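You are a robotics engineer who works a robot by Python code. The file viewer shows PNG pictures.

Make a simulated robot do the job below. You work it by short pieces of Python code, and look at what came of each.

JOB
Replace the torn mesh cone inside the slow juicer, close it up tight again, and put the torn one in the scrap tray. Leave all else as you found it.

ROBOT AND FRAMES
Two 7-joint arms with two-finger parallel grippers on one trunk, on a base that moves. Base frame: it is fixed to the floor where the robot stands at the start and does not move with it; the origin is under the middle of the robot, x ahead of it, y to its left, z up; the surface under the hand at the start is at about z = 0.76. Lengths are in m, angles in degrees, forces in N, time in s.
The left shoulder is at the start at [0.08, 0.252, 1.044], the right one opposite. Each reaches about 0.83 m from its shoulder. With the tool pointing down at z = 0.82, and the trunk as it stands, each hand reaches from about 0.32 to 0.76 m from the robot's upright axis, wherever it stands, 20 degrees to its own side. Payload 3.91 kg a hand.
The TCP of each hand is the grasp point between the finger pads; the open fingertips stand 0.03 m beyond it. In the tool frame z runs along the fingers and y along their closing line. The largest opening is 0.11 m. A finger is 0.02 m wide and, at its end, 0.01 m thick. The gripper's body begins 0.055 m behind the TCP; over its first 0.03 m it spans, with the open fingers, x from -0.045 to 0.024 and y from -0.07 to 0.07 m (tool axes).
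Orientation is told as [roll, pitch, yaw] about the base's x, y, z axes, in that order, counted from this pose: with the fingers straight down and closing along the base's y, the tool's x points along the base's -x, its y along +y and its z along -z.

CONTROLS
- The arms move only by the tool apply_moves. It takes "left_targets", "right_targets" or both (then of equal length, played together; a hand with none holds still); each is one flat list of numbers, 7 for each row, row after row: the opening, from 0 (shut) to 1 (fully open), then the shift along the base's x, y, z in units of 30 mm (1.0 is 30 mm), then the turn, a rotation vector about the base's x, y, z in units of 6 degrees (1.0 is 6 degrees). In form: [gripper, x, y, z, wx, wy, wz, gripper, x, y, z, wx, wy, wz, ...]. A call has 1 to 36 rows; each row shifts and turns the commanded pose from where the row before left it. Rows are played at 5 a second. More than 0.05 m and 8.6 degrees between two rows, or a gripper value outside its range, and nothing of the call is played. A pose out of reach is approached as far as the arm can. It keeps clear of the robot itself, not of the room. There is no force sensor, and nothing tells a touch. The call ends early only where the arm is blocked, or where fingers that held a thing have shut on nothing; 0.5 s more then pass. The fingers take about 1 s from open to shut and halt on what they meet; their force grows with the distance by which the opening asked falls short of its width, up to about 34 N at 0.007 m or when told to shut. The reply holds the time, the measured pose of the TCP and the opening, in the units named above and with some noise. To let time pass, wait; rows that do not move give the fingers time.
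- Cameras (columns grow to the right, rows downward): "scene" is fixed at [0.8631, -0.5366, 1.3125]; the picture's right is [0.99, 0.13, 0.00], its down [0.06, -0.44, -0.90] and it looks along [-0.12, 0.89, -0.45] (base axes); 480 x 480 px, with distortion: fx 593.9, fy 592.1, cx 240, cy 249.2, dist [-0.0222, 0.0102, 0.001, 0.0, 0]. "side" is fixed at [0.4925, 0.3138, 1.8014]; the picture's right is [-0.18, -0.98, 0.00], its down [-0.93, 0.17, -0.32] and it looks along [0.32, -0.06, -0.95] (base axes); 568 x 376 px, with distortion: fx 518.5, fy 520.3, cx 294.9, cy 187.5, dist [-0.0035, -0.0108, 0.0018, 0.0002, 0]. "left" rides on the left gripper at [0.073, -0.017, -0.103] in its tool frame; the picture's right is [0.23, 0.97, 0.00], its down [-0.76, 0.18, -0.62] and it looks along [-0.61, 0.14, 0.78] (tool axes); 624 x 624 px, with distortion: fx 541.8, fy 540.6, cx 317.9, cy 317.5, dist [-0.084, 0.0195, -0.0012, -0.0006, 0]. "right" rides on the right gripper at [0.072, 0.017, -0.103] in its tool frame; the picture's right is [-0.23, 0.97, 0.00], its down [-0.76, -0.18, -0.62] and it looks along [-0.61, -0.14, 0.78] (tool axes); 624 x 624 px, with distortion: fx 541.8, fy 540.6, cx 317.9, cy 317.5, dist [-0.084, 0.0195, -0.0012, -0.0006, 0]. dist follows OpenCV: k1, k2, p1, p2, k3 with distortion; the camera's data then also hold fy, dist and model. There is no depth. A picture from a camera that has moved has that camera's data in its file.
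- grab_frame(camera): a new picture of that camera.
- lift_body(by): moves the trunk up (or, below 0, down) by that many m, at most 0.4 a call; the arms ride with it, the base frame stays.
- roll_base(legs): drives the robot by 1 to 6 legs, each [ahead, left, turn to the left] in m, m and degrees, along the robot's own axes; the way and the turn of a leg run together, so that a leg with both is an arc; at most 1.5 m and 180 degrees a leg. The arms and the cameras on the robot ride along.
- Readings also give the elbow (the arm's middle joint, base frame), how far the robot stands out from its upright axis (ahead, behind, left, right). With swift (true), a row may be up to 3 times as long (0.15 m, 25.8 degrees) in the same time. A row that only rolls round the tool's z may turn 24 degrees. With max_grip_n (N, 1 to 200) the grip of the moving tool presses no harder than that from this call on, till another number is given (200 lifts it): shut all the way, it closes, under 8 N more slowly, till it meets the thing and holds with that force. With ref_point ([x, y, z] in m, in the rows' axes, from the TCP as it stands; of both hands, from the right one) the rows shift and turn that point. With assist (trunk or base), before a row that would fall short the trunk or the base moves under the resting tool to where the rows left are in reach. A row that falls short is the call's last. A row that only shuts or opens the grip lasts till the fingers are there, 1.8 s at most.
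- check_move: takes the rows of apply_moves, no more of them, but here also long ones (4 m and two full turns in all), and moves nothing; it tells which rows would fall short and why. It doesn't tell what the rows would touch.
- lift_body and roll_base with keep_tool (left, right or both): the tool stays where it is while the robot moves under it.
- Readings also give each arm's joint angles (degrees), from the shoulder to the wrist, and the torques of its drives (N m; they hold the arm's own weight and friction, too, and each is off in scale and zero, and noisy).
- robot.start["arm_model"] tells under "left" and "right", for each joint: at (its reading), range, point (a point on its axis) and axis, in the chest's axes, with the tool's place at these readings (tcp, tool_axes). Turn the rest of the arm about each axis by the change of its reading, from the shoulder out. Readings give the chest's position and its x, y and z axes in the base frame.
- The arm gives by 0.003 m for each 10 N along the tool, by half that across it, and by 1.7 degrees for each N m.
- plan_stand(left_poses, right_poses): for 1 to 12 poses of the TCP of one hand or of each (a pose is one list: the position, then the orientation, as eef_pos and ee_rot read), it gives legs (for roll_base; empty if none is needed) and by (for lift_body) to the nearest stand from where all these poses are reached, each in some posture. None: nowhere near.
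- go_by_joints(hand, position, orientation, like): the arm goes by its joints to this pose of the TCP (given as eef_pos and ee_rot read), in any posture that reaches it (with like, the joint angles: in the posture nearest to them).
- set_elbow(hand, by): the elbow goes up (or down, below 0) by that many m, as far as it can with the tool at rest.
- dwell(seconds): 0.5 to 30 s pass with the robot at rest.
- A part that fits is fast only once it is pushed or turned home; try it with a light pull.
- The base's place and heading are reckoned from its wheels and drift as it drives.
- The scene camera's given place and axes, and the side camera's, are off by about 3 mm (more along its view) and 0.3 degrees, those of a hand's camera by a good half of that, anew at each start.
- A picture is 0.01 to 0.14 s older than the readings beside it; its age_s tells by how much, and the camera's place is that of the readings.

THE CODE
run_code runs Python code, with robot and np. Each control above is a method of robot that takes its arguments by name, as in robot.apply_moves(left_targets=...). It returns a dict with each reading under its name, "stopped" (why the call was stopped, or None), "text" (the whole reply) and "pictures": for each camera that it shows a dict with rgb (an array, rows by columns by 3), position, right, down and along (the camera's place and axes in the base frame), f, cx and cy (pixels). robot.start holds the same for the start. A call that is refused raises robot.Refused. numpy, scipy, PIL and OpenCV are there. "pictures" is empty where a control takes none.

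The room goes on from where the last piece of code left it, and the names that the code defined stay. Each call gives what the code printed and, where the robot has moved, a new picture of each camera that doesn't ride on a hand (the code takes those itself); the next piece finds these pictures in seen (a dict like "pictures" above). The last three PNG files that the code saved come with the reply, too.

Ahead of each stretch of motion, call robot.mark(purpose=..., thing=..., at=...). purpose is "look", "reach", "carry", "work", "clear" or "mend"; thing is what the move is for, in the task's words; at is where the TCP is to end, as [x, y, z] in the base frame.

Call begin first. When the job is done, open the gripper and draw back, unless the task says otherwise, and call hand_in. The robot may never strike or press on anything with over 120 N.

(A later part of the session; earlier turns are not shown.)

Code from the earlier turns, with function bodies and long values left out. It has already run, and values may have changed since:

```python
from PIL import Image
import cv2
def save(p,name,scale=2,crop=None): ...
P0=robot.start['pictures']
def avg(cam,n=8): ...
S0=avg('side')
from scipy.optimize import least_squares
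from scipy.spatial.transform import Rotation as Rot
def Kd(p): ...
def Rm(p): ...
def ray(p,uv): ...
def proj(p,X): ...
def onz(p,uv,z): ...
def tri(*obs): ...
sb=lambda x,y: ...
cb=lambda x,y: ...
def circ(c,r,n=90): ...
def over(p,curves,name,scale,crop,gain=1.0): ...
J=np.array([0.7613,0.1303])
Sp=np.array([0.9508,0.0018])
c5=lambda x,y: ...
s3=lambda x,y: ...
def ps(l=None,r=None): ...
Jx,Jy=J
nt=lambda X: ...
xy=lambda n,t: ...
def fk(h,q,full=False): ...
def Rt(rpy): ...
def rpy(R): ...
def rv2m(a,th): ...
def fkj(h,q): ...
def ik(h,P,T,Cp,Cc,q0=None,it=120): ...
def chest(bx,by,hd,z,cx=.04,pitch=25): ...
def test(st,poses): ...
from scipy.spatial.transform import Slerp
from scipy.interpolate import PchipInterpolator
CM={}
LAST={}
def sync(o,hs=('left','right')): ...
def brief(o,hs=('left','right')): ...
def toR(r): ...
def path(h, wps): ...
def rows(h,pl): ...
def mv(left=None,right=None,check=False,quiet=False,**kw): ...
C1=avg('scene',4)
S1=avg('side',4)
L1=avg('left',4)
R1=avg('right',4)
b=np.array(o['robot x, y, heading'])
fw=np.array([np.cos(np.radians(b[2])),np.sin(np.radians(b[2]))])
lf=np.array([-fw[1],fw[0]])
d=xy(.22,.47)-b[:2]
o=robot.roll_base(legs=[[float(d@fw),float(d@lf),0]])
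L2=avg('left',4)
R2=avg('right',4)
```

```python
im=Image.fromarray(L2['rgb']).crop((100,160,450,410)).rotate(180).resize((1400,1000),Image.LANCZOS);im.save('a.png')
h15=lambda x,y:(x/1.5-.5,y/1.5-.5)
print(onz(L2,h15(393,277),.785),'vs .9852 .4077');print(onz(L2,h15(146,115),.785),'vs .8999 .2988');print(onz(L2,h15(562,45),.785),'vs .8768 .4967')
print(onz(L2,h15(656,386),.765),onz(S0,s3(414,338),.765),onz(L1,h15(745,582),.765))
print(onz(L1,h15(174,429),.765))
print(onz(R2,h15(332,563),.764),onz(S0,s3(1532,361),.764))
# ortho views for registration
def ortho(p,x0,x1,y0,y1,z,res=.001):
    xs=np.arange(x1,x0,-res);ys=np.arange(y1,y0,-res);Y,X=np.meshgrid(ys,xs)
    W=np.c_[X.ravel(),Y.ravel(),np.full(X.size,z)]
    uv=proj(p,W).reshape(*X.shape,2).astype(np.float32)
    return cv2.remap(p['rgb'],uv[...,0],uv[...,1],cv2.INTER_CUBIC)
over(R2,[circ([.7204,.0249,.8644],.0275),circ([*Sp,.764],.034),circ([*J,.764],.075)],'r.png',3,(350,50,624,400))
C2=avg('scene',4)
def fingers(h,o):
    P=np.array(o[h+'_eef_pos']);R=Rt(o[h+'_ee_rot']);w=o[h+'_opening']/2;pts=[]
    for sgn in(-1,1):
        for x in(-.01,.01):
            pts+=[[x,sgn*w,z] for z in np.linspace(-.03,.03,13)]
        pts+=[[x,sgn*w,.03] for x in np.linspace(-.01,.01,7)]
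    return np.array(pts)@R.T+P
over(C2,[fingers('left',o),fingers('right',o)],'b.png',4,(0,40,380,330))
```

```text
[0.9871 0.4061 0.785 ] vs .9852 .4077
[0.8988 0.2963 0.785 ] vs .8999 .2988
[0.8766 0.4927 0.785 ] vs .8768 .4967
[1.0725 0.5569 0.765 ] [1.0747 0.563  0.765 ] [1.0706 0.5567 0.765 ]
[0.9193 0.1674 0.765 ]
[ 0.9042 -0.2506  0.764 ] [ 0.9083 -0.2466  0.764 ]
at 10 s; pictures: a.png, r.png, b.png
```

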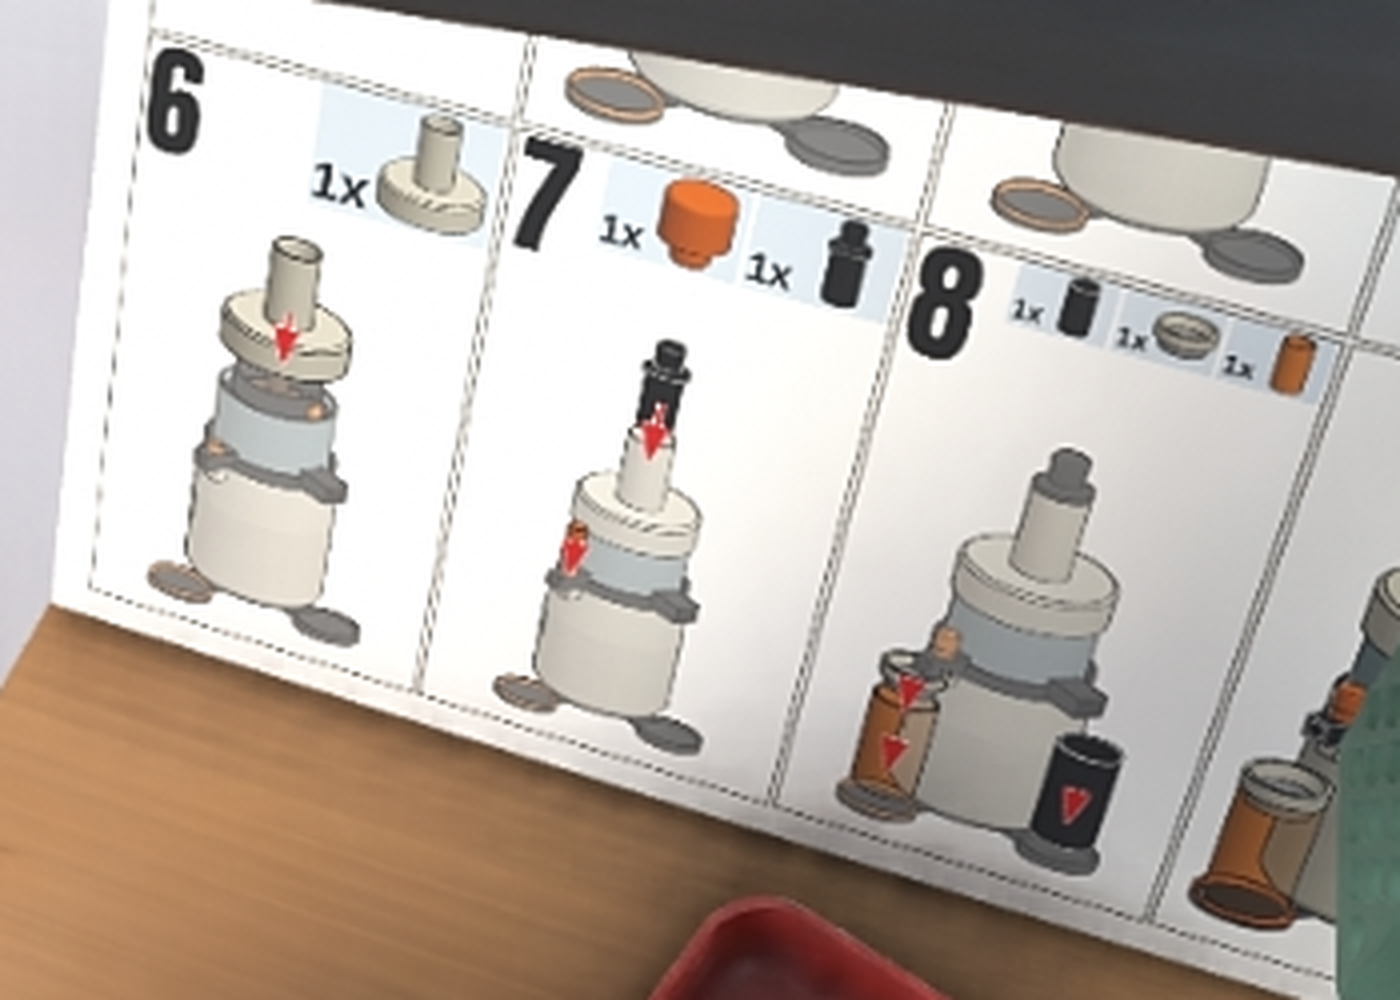

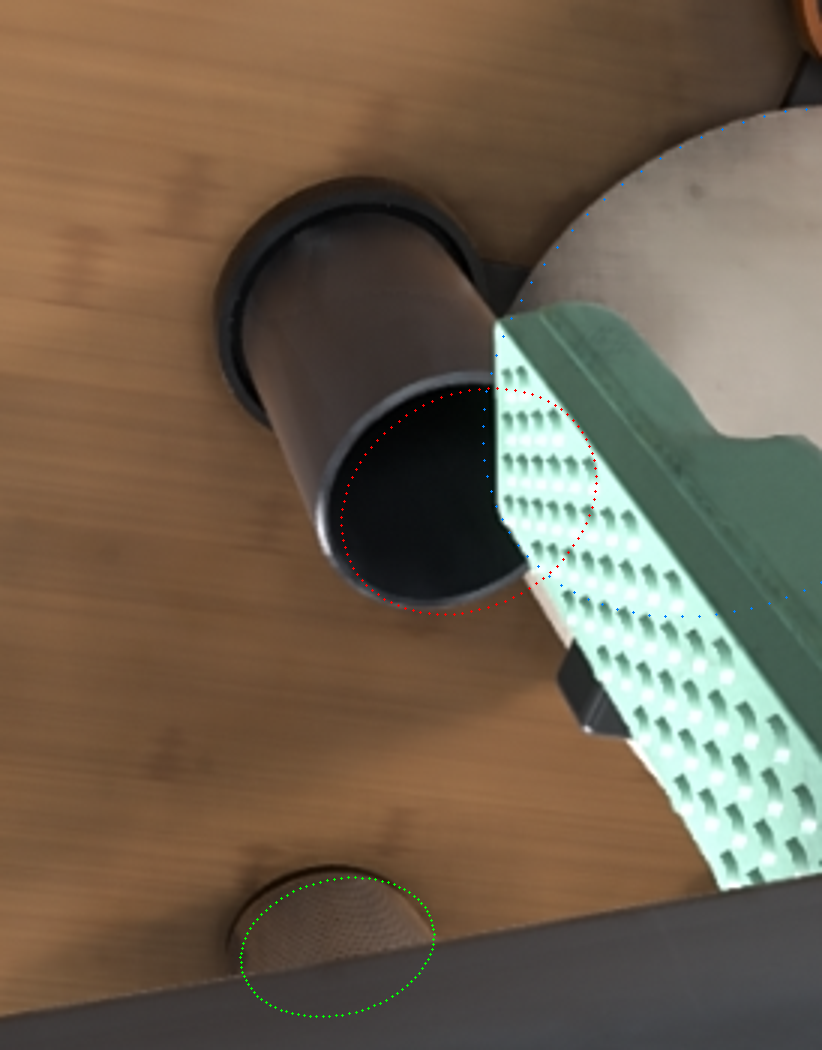

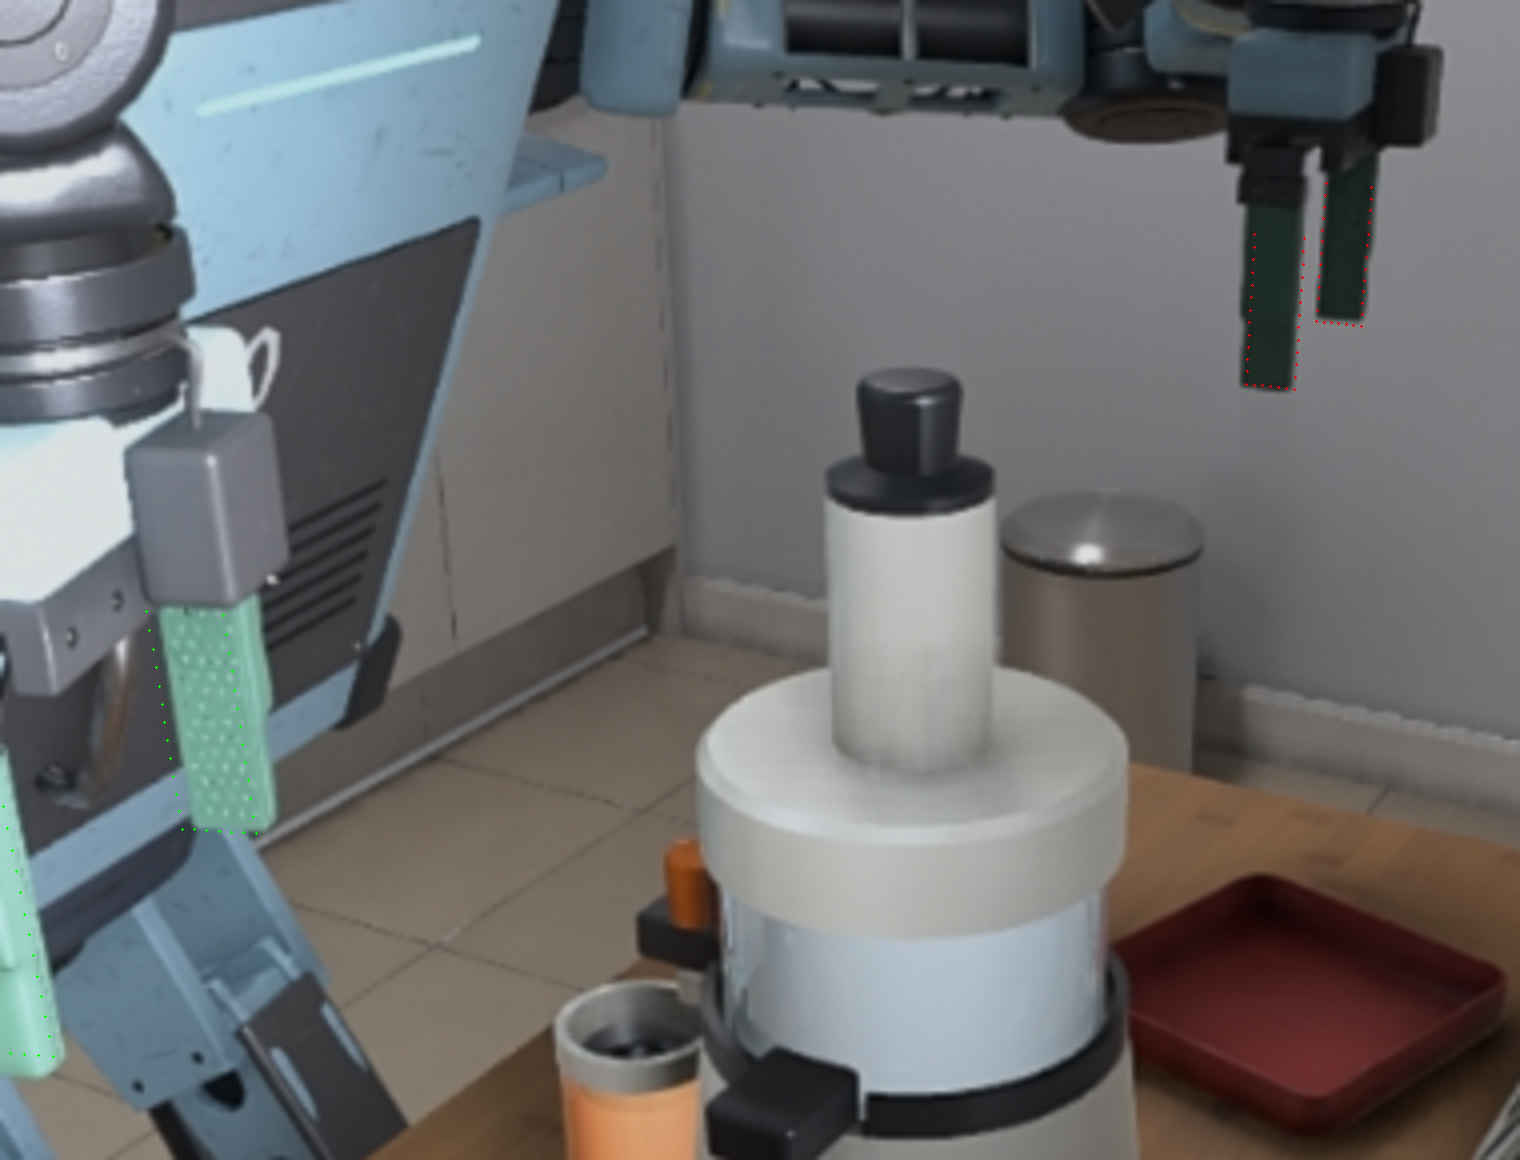

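```python
JR=J+np.array([-.003,-.004])
w=[([.77,.32,1.16],-24,1,5),([.705,.165,1.175],-32,1,5)]
mv(left=w,check=True)
robot.mark(purpose='reach',thing='slow juicer lid',at=[*JR,1.076])
o=mv(left=w)
L3=avg('left',6);C3=avg('scene',4)
cs=lambda J:[circ([*J,1.125],.015),circ([*J,1.098],.0255),circ([*J,1.008],.067),circ([*J,0.978],.067),circ([*J,1.012],.025),circ([*J,.925],.070)]
over(L3,cs(JR),'l.png',2.4,(0,0,624,460))
```

```text
left 10 max step 0.042124670485817375 1.8004434755852565
every row is in reach
left err mm [-1.9 -1.   0.2] deg [ 0.1 -0.1  0.1]
t 12.2 stopped None chest [0.4104, 0.3509, 1.1845]
  left [0.7031, 0.164, 1.1752] [0.1, 0.0, -31.9] open 0.11 
    q [134.8, -4.2, -80.5, 85.5, -68.2, 99.0, -103.5] tau [16.83, 4.65, 7.71, -3.24, -0.11, -0.06, -0.08] el [0.7721, 0.4556, 1.3077]
at 12 s; pictures: scene, side, l.png
```

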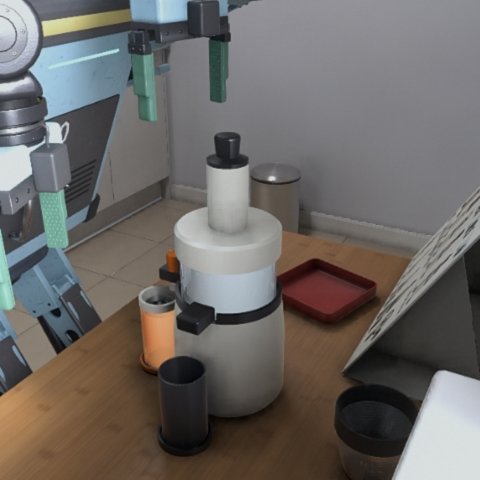

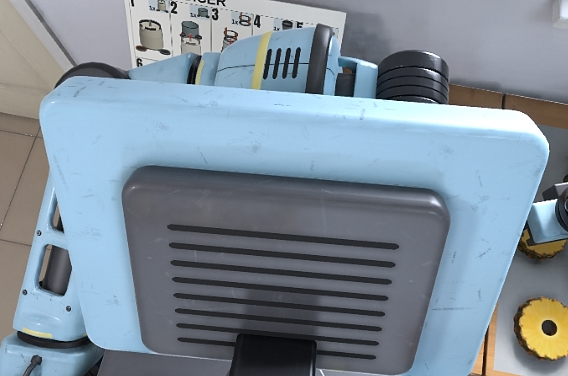

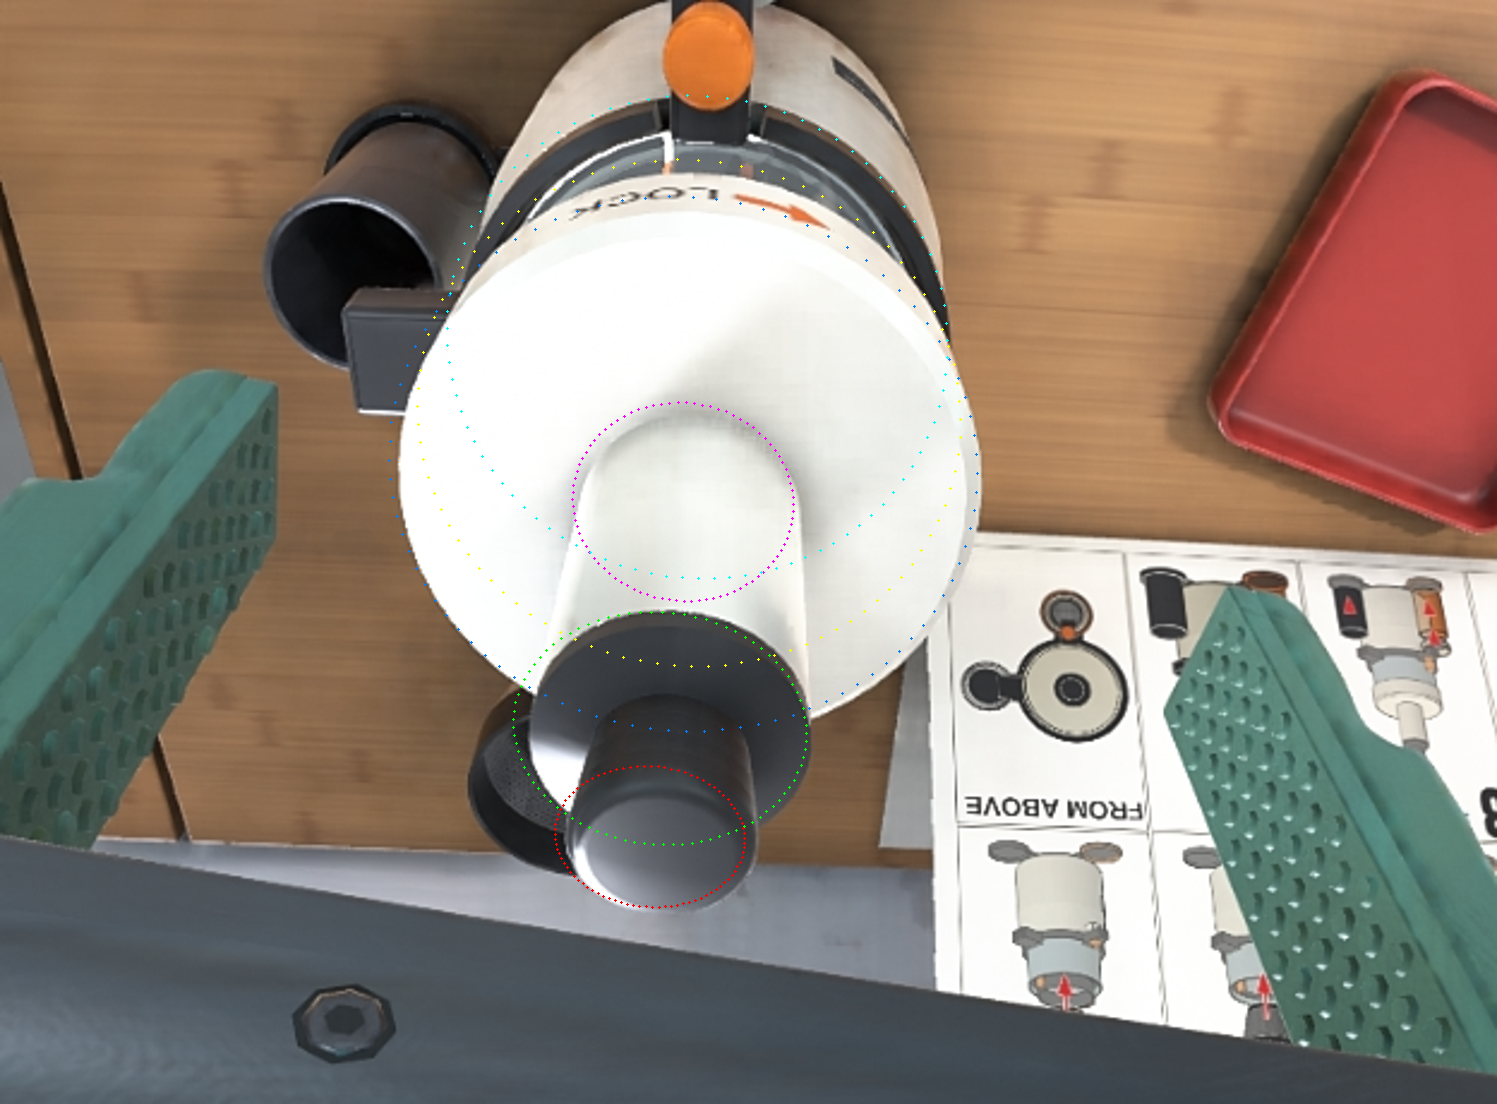

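```python
def avg(cam,n=8):
    ps=[robot.grab_frame(camera=cam)['pictures'][cam] for i in range(n)]
    p=dict(ps[-1]); p['rgb']=np.clip(np.mean([q['rgb'].astype(float) for q in ps],0)+.5,0,255).astype(np.uint8)
    for k in('position','right','down','along'): p[k]=np.mean([q[k] for q in ps],0)
    p['sd']=np.std([q['position'] for q in ps],0)
    return p
L3=avg('left',12);print(L3['position'],L3['sd'])
for h,p,oo in(('left',P0['left'],robot.start),('right',P0['right'],robot.start),('left',L3,o)):
    R=Rt(oo[h+'_ee_rot']);print(h,R.T@(p['position']-oo[h+'_eef_pos']),(Rm(p)@R).round(4).tolist())
def edgepts(p,curve,rng=5,pol=0,minc=6):
    g=cv2.GaussianBlur(p['rgb'].astype(np.float32),(0,0),.6);uv=proj(p,curve);tg=np.gradient(uv,axis=0);nr=np.c_[tg[:,1],-tg[:,0]];nr/=np.linalg.norm(nr,axis=1)[:,None]
    c=uv.mean(0);
    if np.mean(np.sum((uv-c)*nr,1))<0: nr=-nr
    ss=np.arange(-rng,rng+.01,.25);out=[]
    for a,b in zip(uv,nr):
        q=(a+ss[:,None]*b).astype(np.float32)
        if q.min()<1 or q[:,0].max()>g.shape[1]-2 or q[:,1].max()>g.shape[0]-2: continue
        v=cv2.remap(g,q[:,0][None],q[:,1][None],cv2.INTER_CUBIC)[0];d=np.gradient(v,ss,axis=0)
        m=np.linalg.norm(d,axis=1) if pol==0 else pol*d.sum(1)/1.7
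        i=m.argmax()
        if m[i]>minc and 0<i<len(ss)-1: out.append(q[i])
    return np.array(out)
def arc(c,r,a0=0,a1=360,n=90):
    a=np.radians(np.linspace(a0,a1,n)); return np.c_[c[0]+r*np.cos(a),c[1]+r*np.sin(a),np.full(n,c[2])]
def fitc(p,c,r,a0=0,a1=360,rng=5,pol=0,fixr=False,minc=6):
    c=np.array(c,float)
    for it in range(3):
        E=edgepts(p,arc(c,r,a0,a1),rng if it==0 else min(rng,3),pol,minc);W=np.array([onz(p,e,c[2])[:2] for e in E])
        f=least_squares(lambda x:np.linalg.norm(W-x[:2],axis=1)-(r if fixr else x[2]),[c[0],c[1],r],loss='cauchy',f_scale=.0003)
        c[:2]=f.x[:2];r=r if fixr else f.x[2]
    return c,round(r,4),len(W),round(np.median(abs(f.fun))*1e3,2)
print('lid top',fitc(L3,[JR[0]+.001,JR[1]+.001,1.008],.067,-100,70,pol=-1))
print('lid bottom',fitc(L3,[JR[0]+.002,JR[1]+.001,.978],.067,90,230,pol=-1))
print('flange',fitc(L3,[JR[0]+.001,JR[1]+.001,1.094],.025,70,250,pol=1))
print('scene lid top',fitc(C3,[*J,1.009],.066,10,180,pol=-1))
over(L3,[fingers('left',o)],'l.png',2.4,(0,100,624,460))
R3=avg('right',8)
over(R3,[fingers('right',o)],'r.png',2.4,(0,100,624,460))
over(C3,[fingers('left',o)],'c.png',7,(110,0,270,180))
```

```text
[0.6334 0.187  1.2783] [0. 0. 0.]
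left [ 0.0735 -0.0176 -0.1035] [[0.2275, 0.9738, 0.0001], [-0.7609, 0.1779, -0.624], [-0.6076, 0.1419, 0.7815]]
right [ 0.0737  0.0159 -0.1025] [[-0.2279, 0.9737, 0.0013], [-0.7621, -0.1776, -0.6227], [-0.606, -0.1429, 0.7825]]
left [ 0.0713 -0.0171 -0.1031] [[0.2296, 0.9733, -0.001], [-0.7615, 0.179, -0.623], [-0.6062, 0.1438, 0.7822]]
lid top (array([0.7616, 0.1268, 1.008 ]), np.float64(0.0668), 46, np.float64(0.11))
lid bottom (array([0.7613, 0.127 , 0.978 ]), np.float64(0.0668), 86, np.float64(0.11))
flange (array([0.7598, 0.1277, 1.094 ]), np.float64(0.0244), 86, np.float64(0.1))
scene lid top (array([0.76 , 0.138, 1.009]), np.float64(0.0642), 64, np.float64(0.57))
at 12 s; pictures: l.png, r.png, c.png
```

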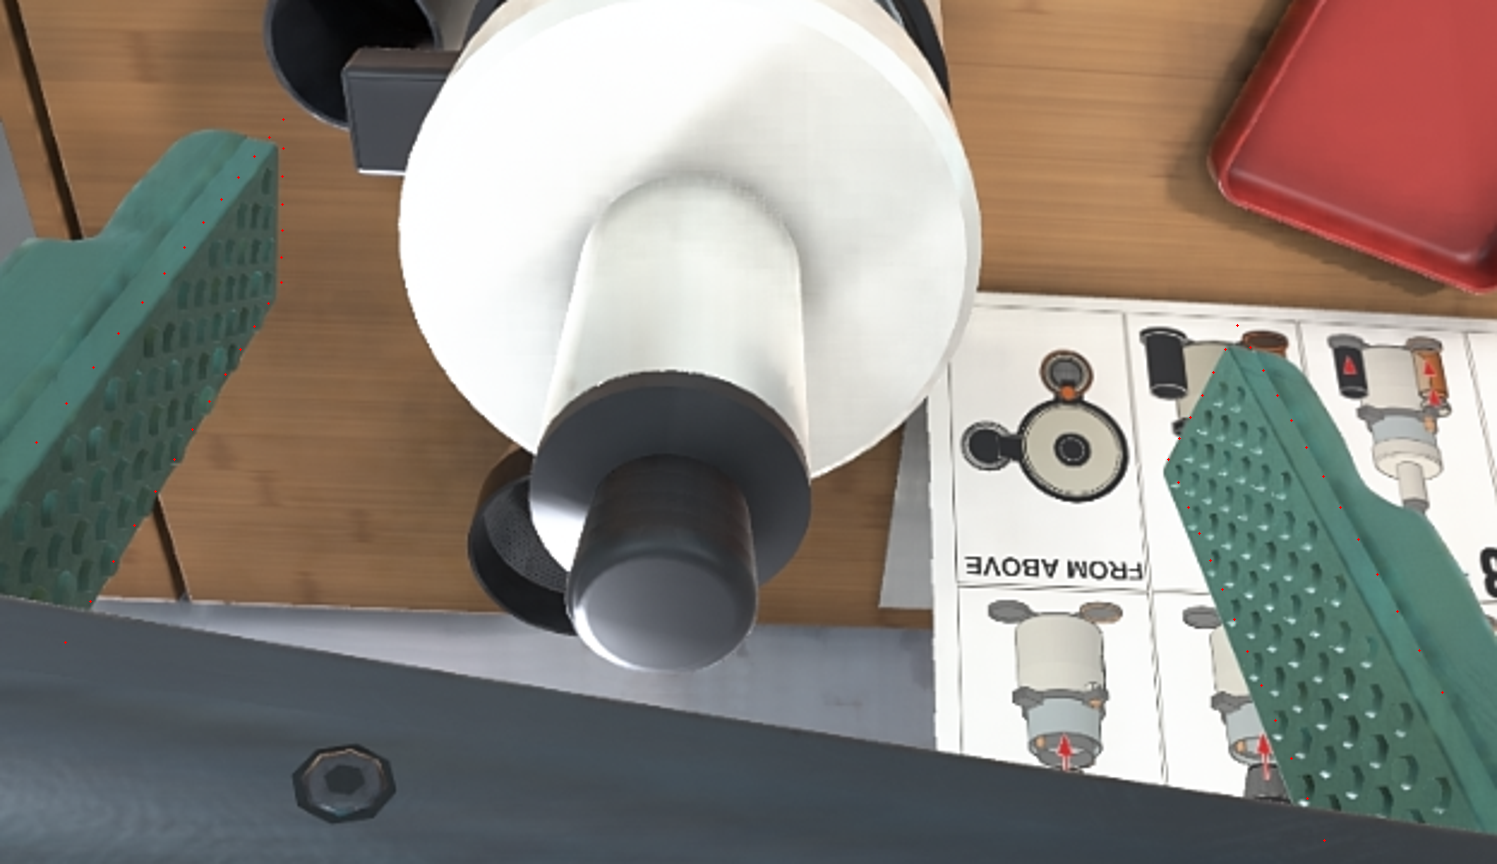

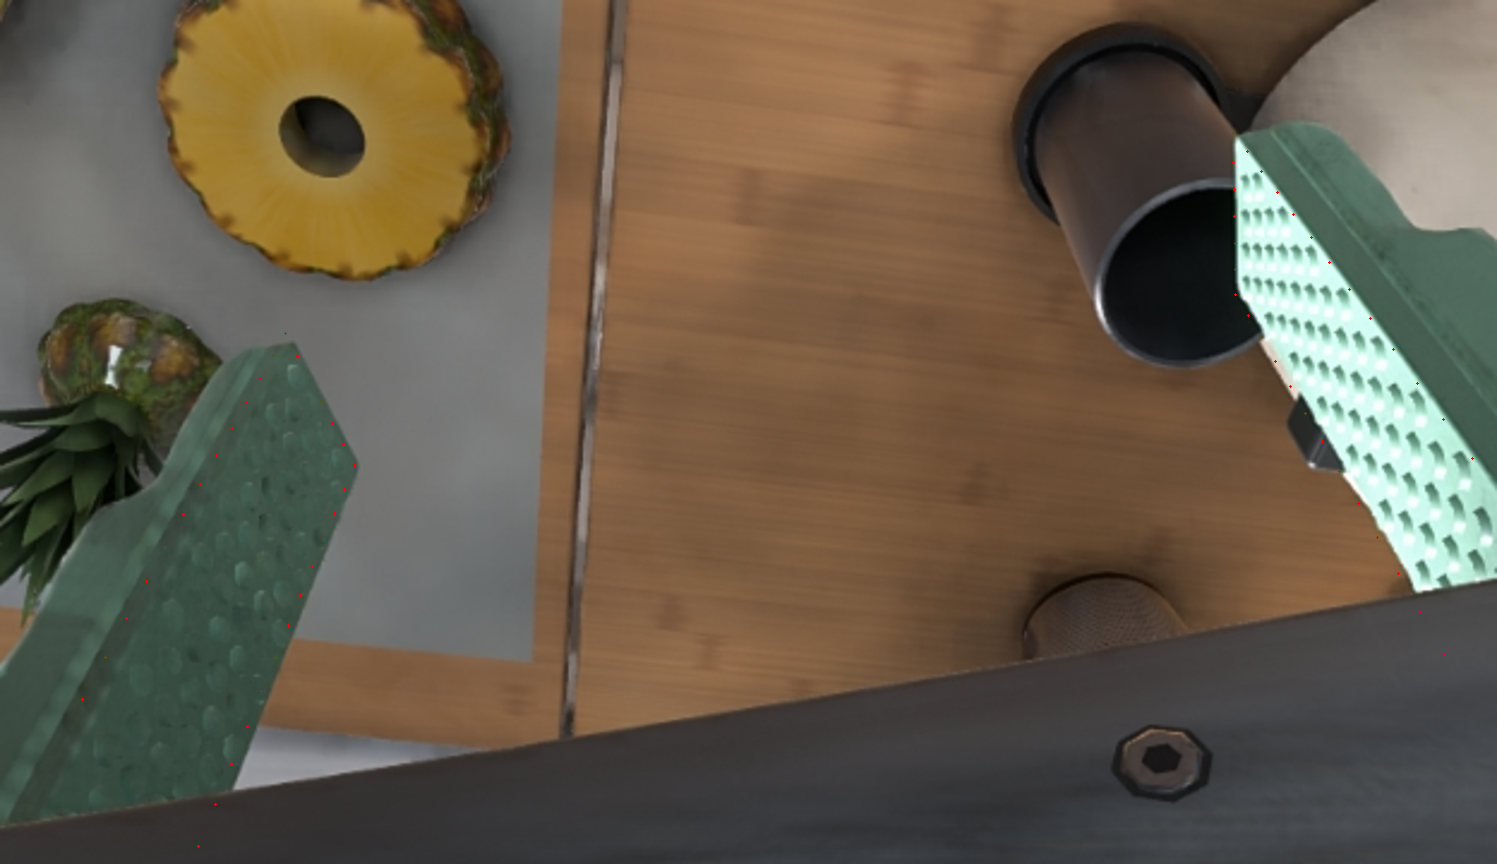

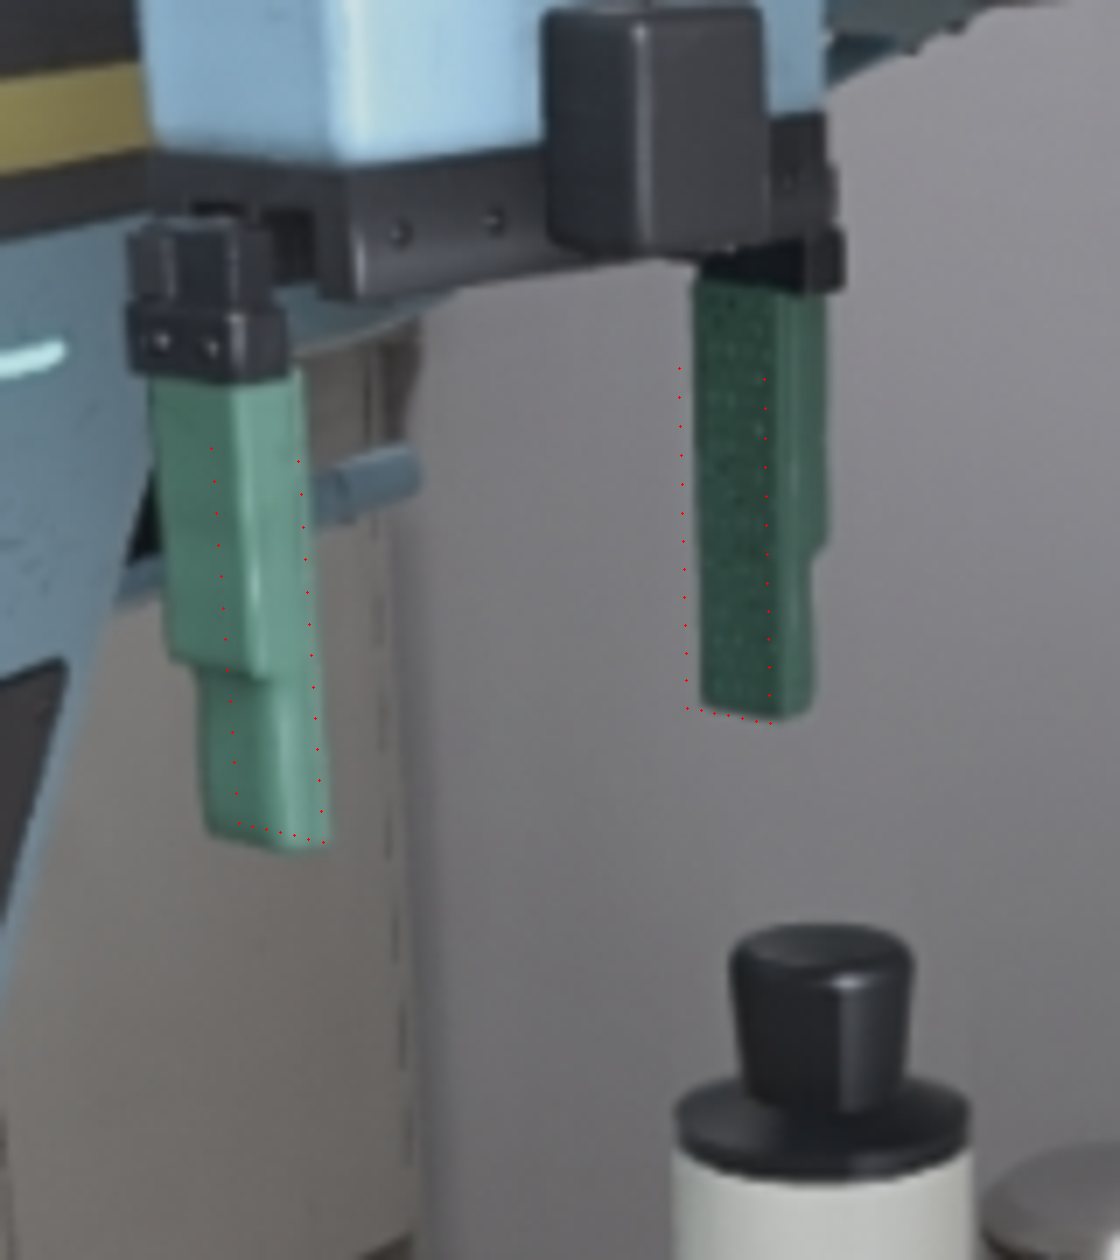

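```python
CO={'left':np.array([.073,-.017,-.103]),'right':np.array([.0725,.017,-.103])}
def orth(M): u,s,vt=np.linalg.svd(np.array(M,float));return u@vt
CR={'left':orth([[0.2285,0.9735,-.0004],[-0.7612,0.1784,-0.6235],[-0.6069,0.1428,0.7818]]),'right':orth([[-0.2279,0.9737,0.001],[-0.7619,-0.1777,-0.6229],[-0.6063,-0.1428,0.7823]])}
def tcp(h,p=None):
    if p is None: p=robot.grab_frame(camera=h)['pictures'][h]
    R=Rm(p).T@CR[h];return p['position']-R@CO[h],R
def resync(h,p=None):
    P,R=tcp(h,p);print(h,'tcp',P,rpy(R).round(2),'cmd diff mm',((P-CM[h][0])*1e3).round(1));CM[h]=(P,R,CM[h][2])
def show(h,p=None):
    P,R=tcp(h,p);print(h,'tcp',P,rpy(R).round(2),'cmd diff mm',((P-CM[h][0])*1e3).round(1),'deg',Rot.from_matrix(R@CM[h][1].T).as_rotvec(degrees=True).round(2))
print(tcp('left',L2)[0],tcp('right',R2)[0])
resync('left');resync('right')
JR=np.array([.7612,.1271])
o=mv(left=[([.752,.133,1.168],-32,.85,3),([*JR,1.135],-32,.75,2),([*JR,1.077],-32,.7,4)])
L4=avg('left',6);C4=avg('scene',6);show('left',L4)
over(L4,cs(JR),'l.png',2.4,(0,0,624,460))
save(C4,'c.png',5,(140,60,320,300))
```

```text
[0.8801 0.4547 1.0828] [ 0.6025 -0.0725  1.0732]
left tcp [0.7044 0.1632 1.1753] [  0.12   0.04 -31.83] cmd diff mm [-0.6 -1.8  0.3]
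right tcp [ 0.6021 -0.0729  1.0732] [-0.01 -0.25 -0.09] cmd diff mm [-0.6  0.8  0.6]
left err mm [ 0.8  2.5 -0.2] deg [ 0.  -0.1 -0.4]
t 14.5 stopped None chest [0.4114, 0.3506, 1.184]
  left [0.762, 0.1296, 1.0768] [0.1, -0.1, -32.4] open 0.077 
    q [125.8, -7.5, -89.7, 76.4, -77.2, 91.7, -113.0] tau [18.25, 2.15, 7.64, -2.25, -0.05, 0.0, -0.12] el [0.7806, 0.4379, 1.2523]
left tcp [0.7615 0.1278 1.0773] [  0.04  -0.17 -32.3 ] cmd diff mm [0.3 0.7 0.3] deg [-0.06 -0.17 -0.3 ]
at 14 s; pictures: scene, side, l.png, c.png
```

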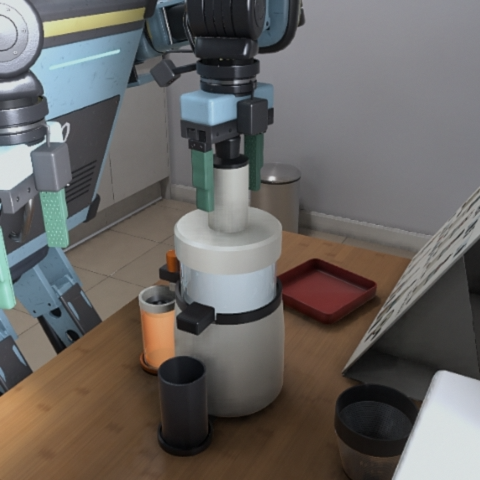

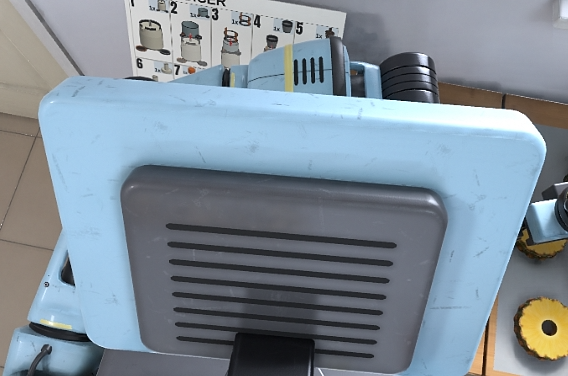

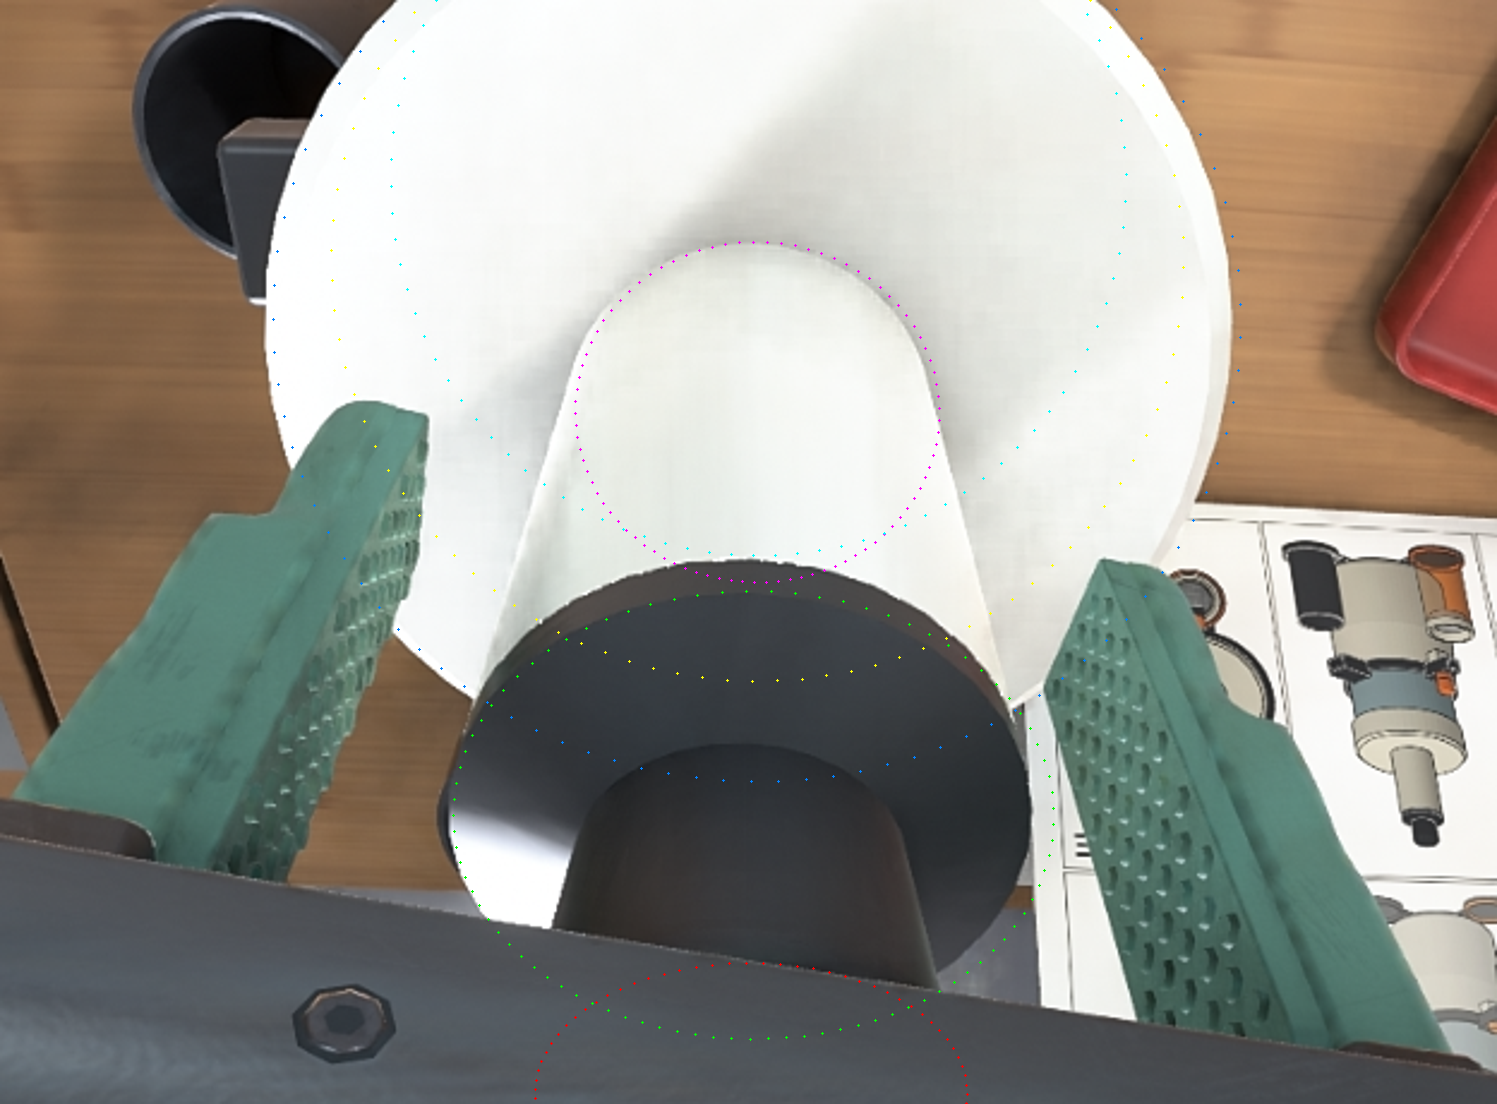

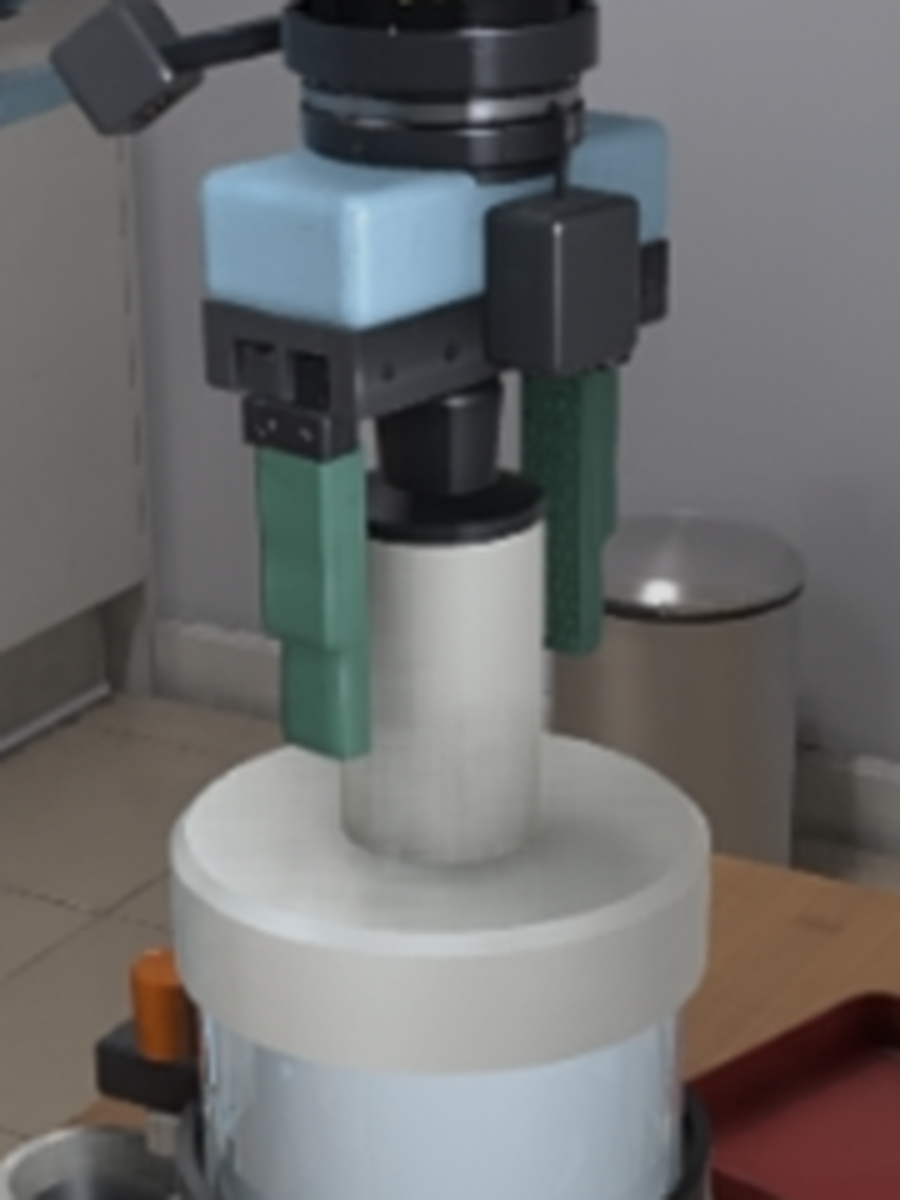

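```python
def multifit(obs,c,r):
    # obs: (pic,a0,a1,pol); one horizontal circle seen in several pictures
    x=np.array([*c,r],float)
    for it in range(3):
        Es=[(p,np.array([ray(p,e) for e in edgepts(p,arc(x[:3],x[3],a0,a1),6 if it==0 else 3,pol)])) for p,a0,a1,pol in obs]
        def res(x):
            return np.concatenate([np.linalg.norm((p['position']+V*((x[2]-p['position'][2])/V[:,2:]))[:,:2]-x[:2],axis=1)-x[3] for p,V in Es])
        f=least_squares(res,x,loss='cauchy',f_scale=.0003);x=f.x
    return x,round(np.median(abs(f.fun))*1e3,2)
print(multifit([(L3,-100,70,-1),(L4,20,110,-1),(L4,210,270,-1)],[*JR,1.008],.067))
print(multifit([(L3,80,240,1),(L4,100,220,1)],[*JR,1.094],.025))
JL=np.array([.7607,.1262])
LOG=[]
def log(tag,h='left'):
    P,R=tcp(h);LOG.append((tag,P,rpy(R),LAST[h+'_joint torques'],LAST[h+'_joint angles']))
    print(tag,P,rpy(R).round(1),'d',((P-CM[h][0])*1e3).round(1),Rot.from_matrix(R@CM[h][1].T).as_rotvec(degrees=True).round(1),'open',LAST[h+'_opening'],'tau',LAST[h+'_joint torques'],LAST['stopped'])
robot.mark(purpose='work',thing='slow juicer lid',at=[*JL,1.077])
o=mv(left=[([*JL,1.077],-32,.55,1),(None,None,0,1)],quiet=True);log('grip')
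L5=avg('left',3);C5=avg('scene',6)
o=mv(left=[([*JL,1.0773],-7,0,5)],quiet=True);log('turn25')
L6=avg('left',3);C6=avg('scene',6)
def side(ps,crop,scale,name,gain=1):
    ims=[np.array(Image.fromarray(np.clip(p['rgb']*float(gain),0,255).astype(np.uint8)).crop(crop).resize((int((crop[2]-crop[0])*scale),int((crop[3]-crop[1])*scale)),Image.LANCZOS)) for p in ps]
    Image.fromarray(np.hstack(ims)).save(name)
side([C5,C6],(130,120,300,360),5,'c.png');side([L5,L6],(0,0,624,440),1.3,'l.png')
```

```text
(array([0.7628, 0.1253, 1.0037, 0.0687]), np.float64(0.08))
(array([0.7643, 0.1255, 1.0873, 0.0252]), np.float64(0.12))
grip [0.7605 0.1265 1.0765] [  0.1  -0.1 -32.4] d [-0.2  0.3 -0.5] [ 0.  -0.2 -0.4] open 0.0488 tau [18.57, 3.17, 7.77, -2.42, -0.01, 0.01, -0.12] None
turn25 [0.7603 0.1275 1.0775] [ 0.1 -0.1 -7.4] d [-0.4  1.3  0.2] [ 0.1 -0.1 -0.4] open 0.0488 tau [19.26, 2.84, 7.44, -3.08, 0.0, 0.01, 0.11] None
at 17 s; pictures: scene, side, c.png, l.png
```

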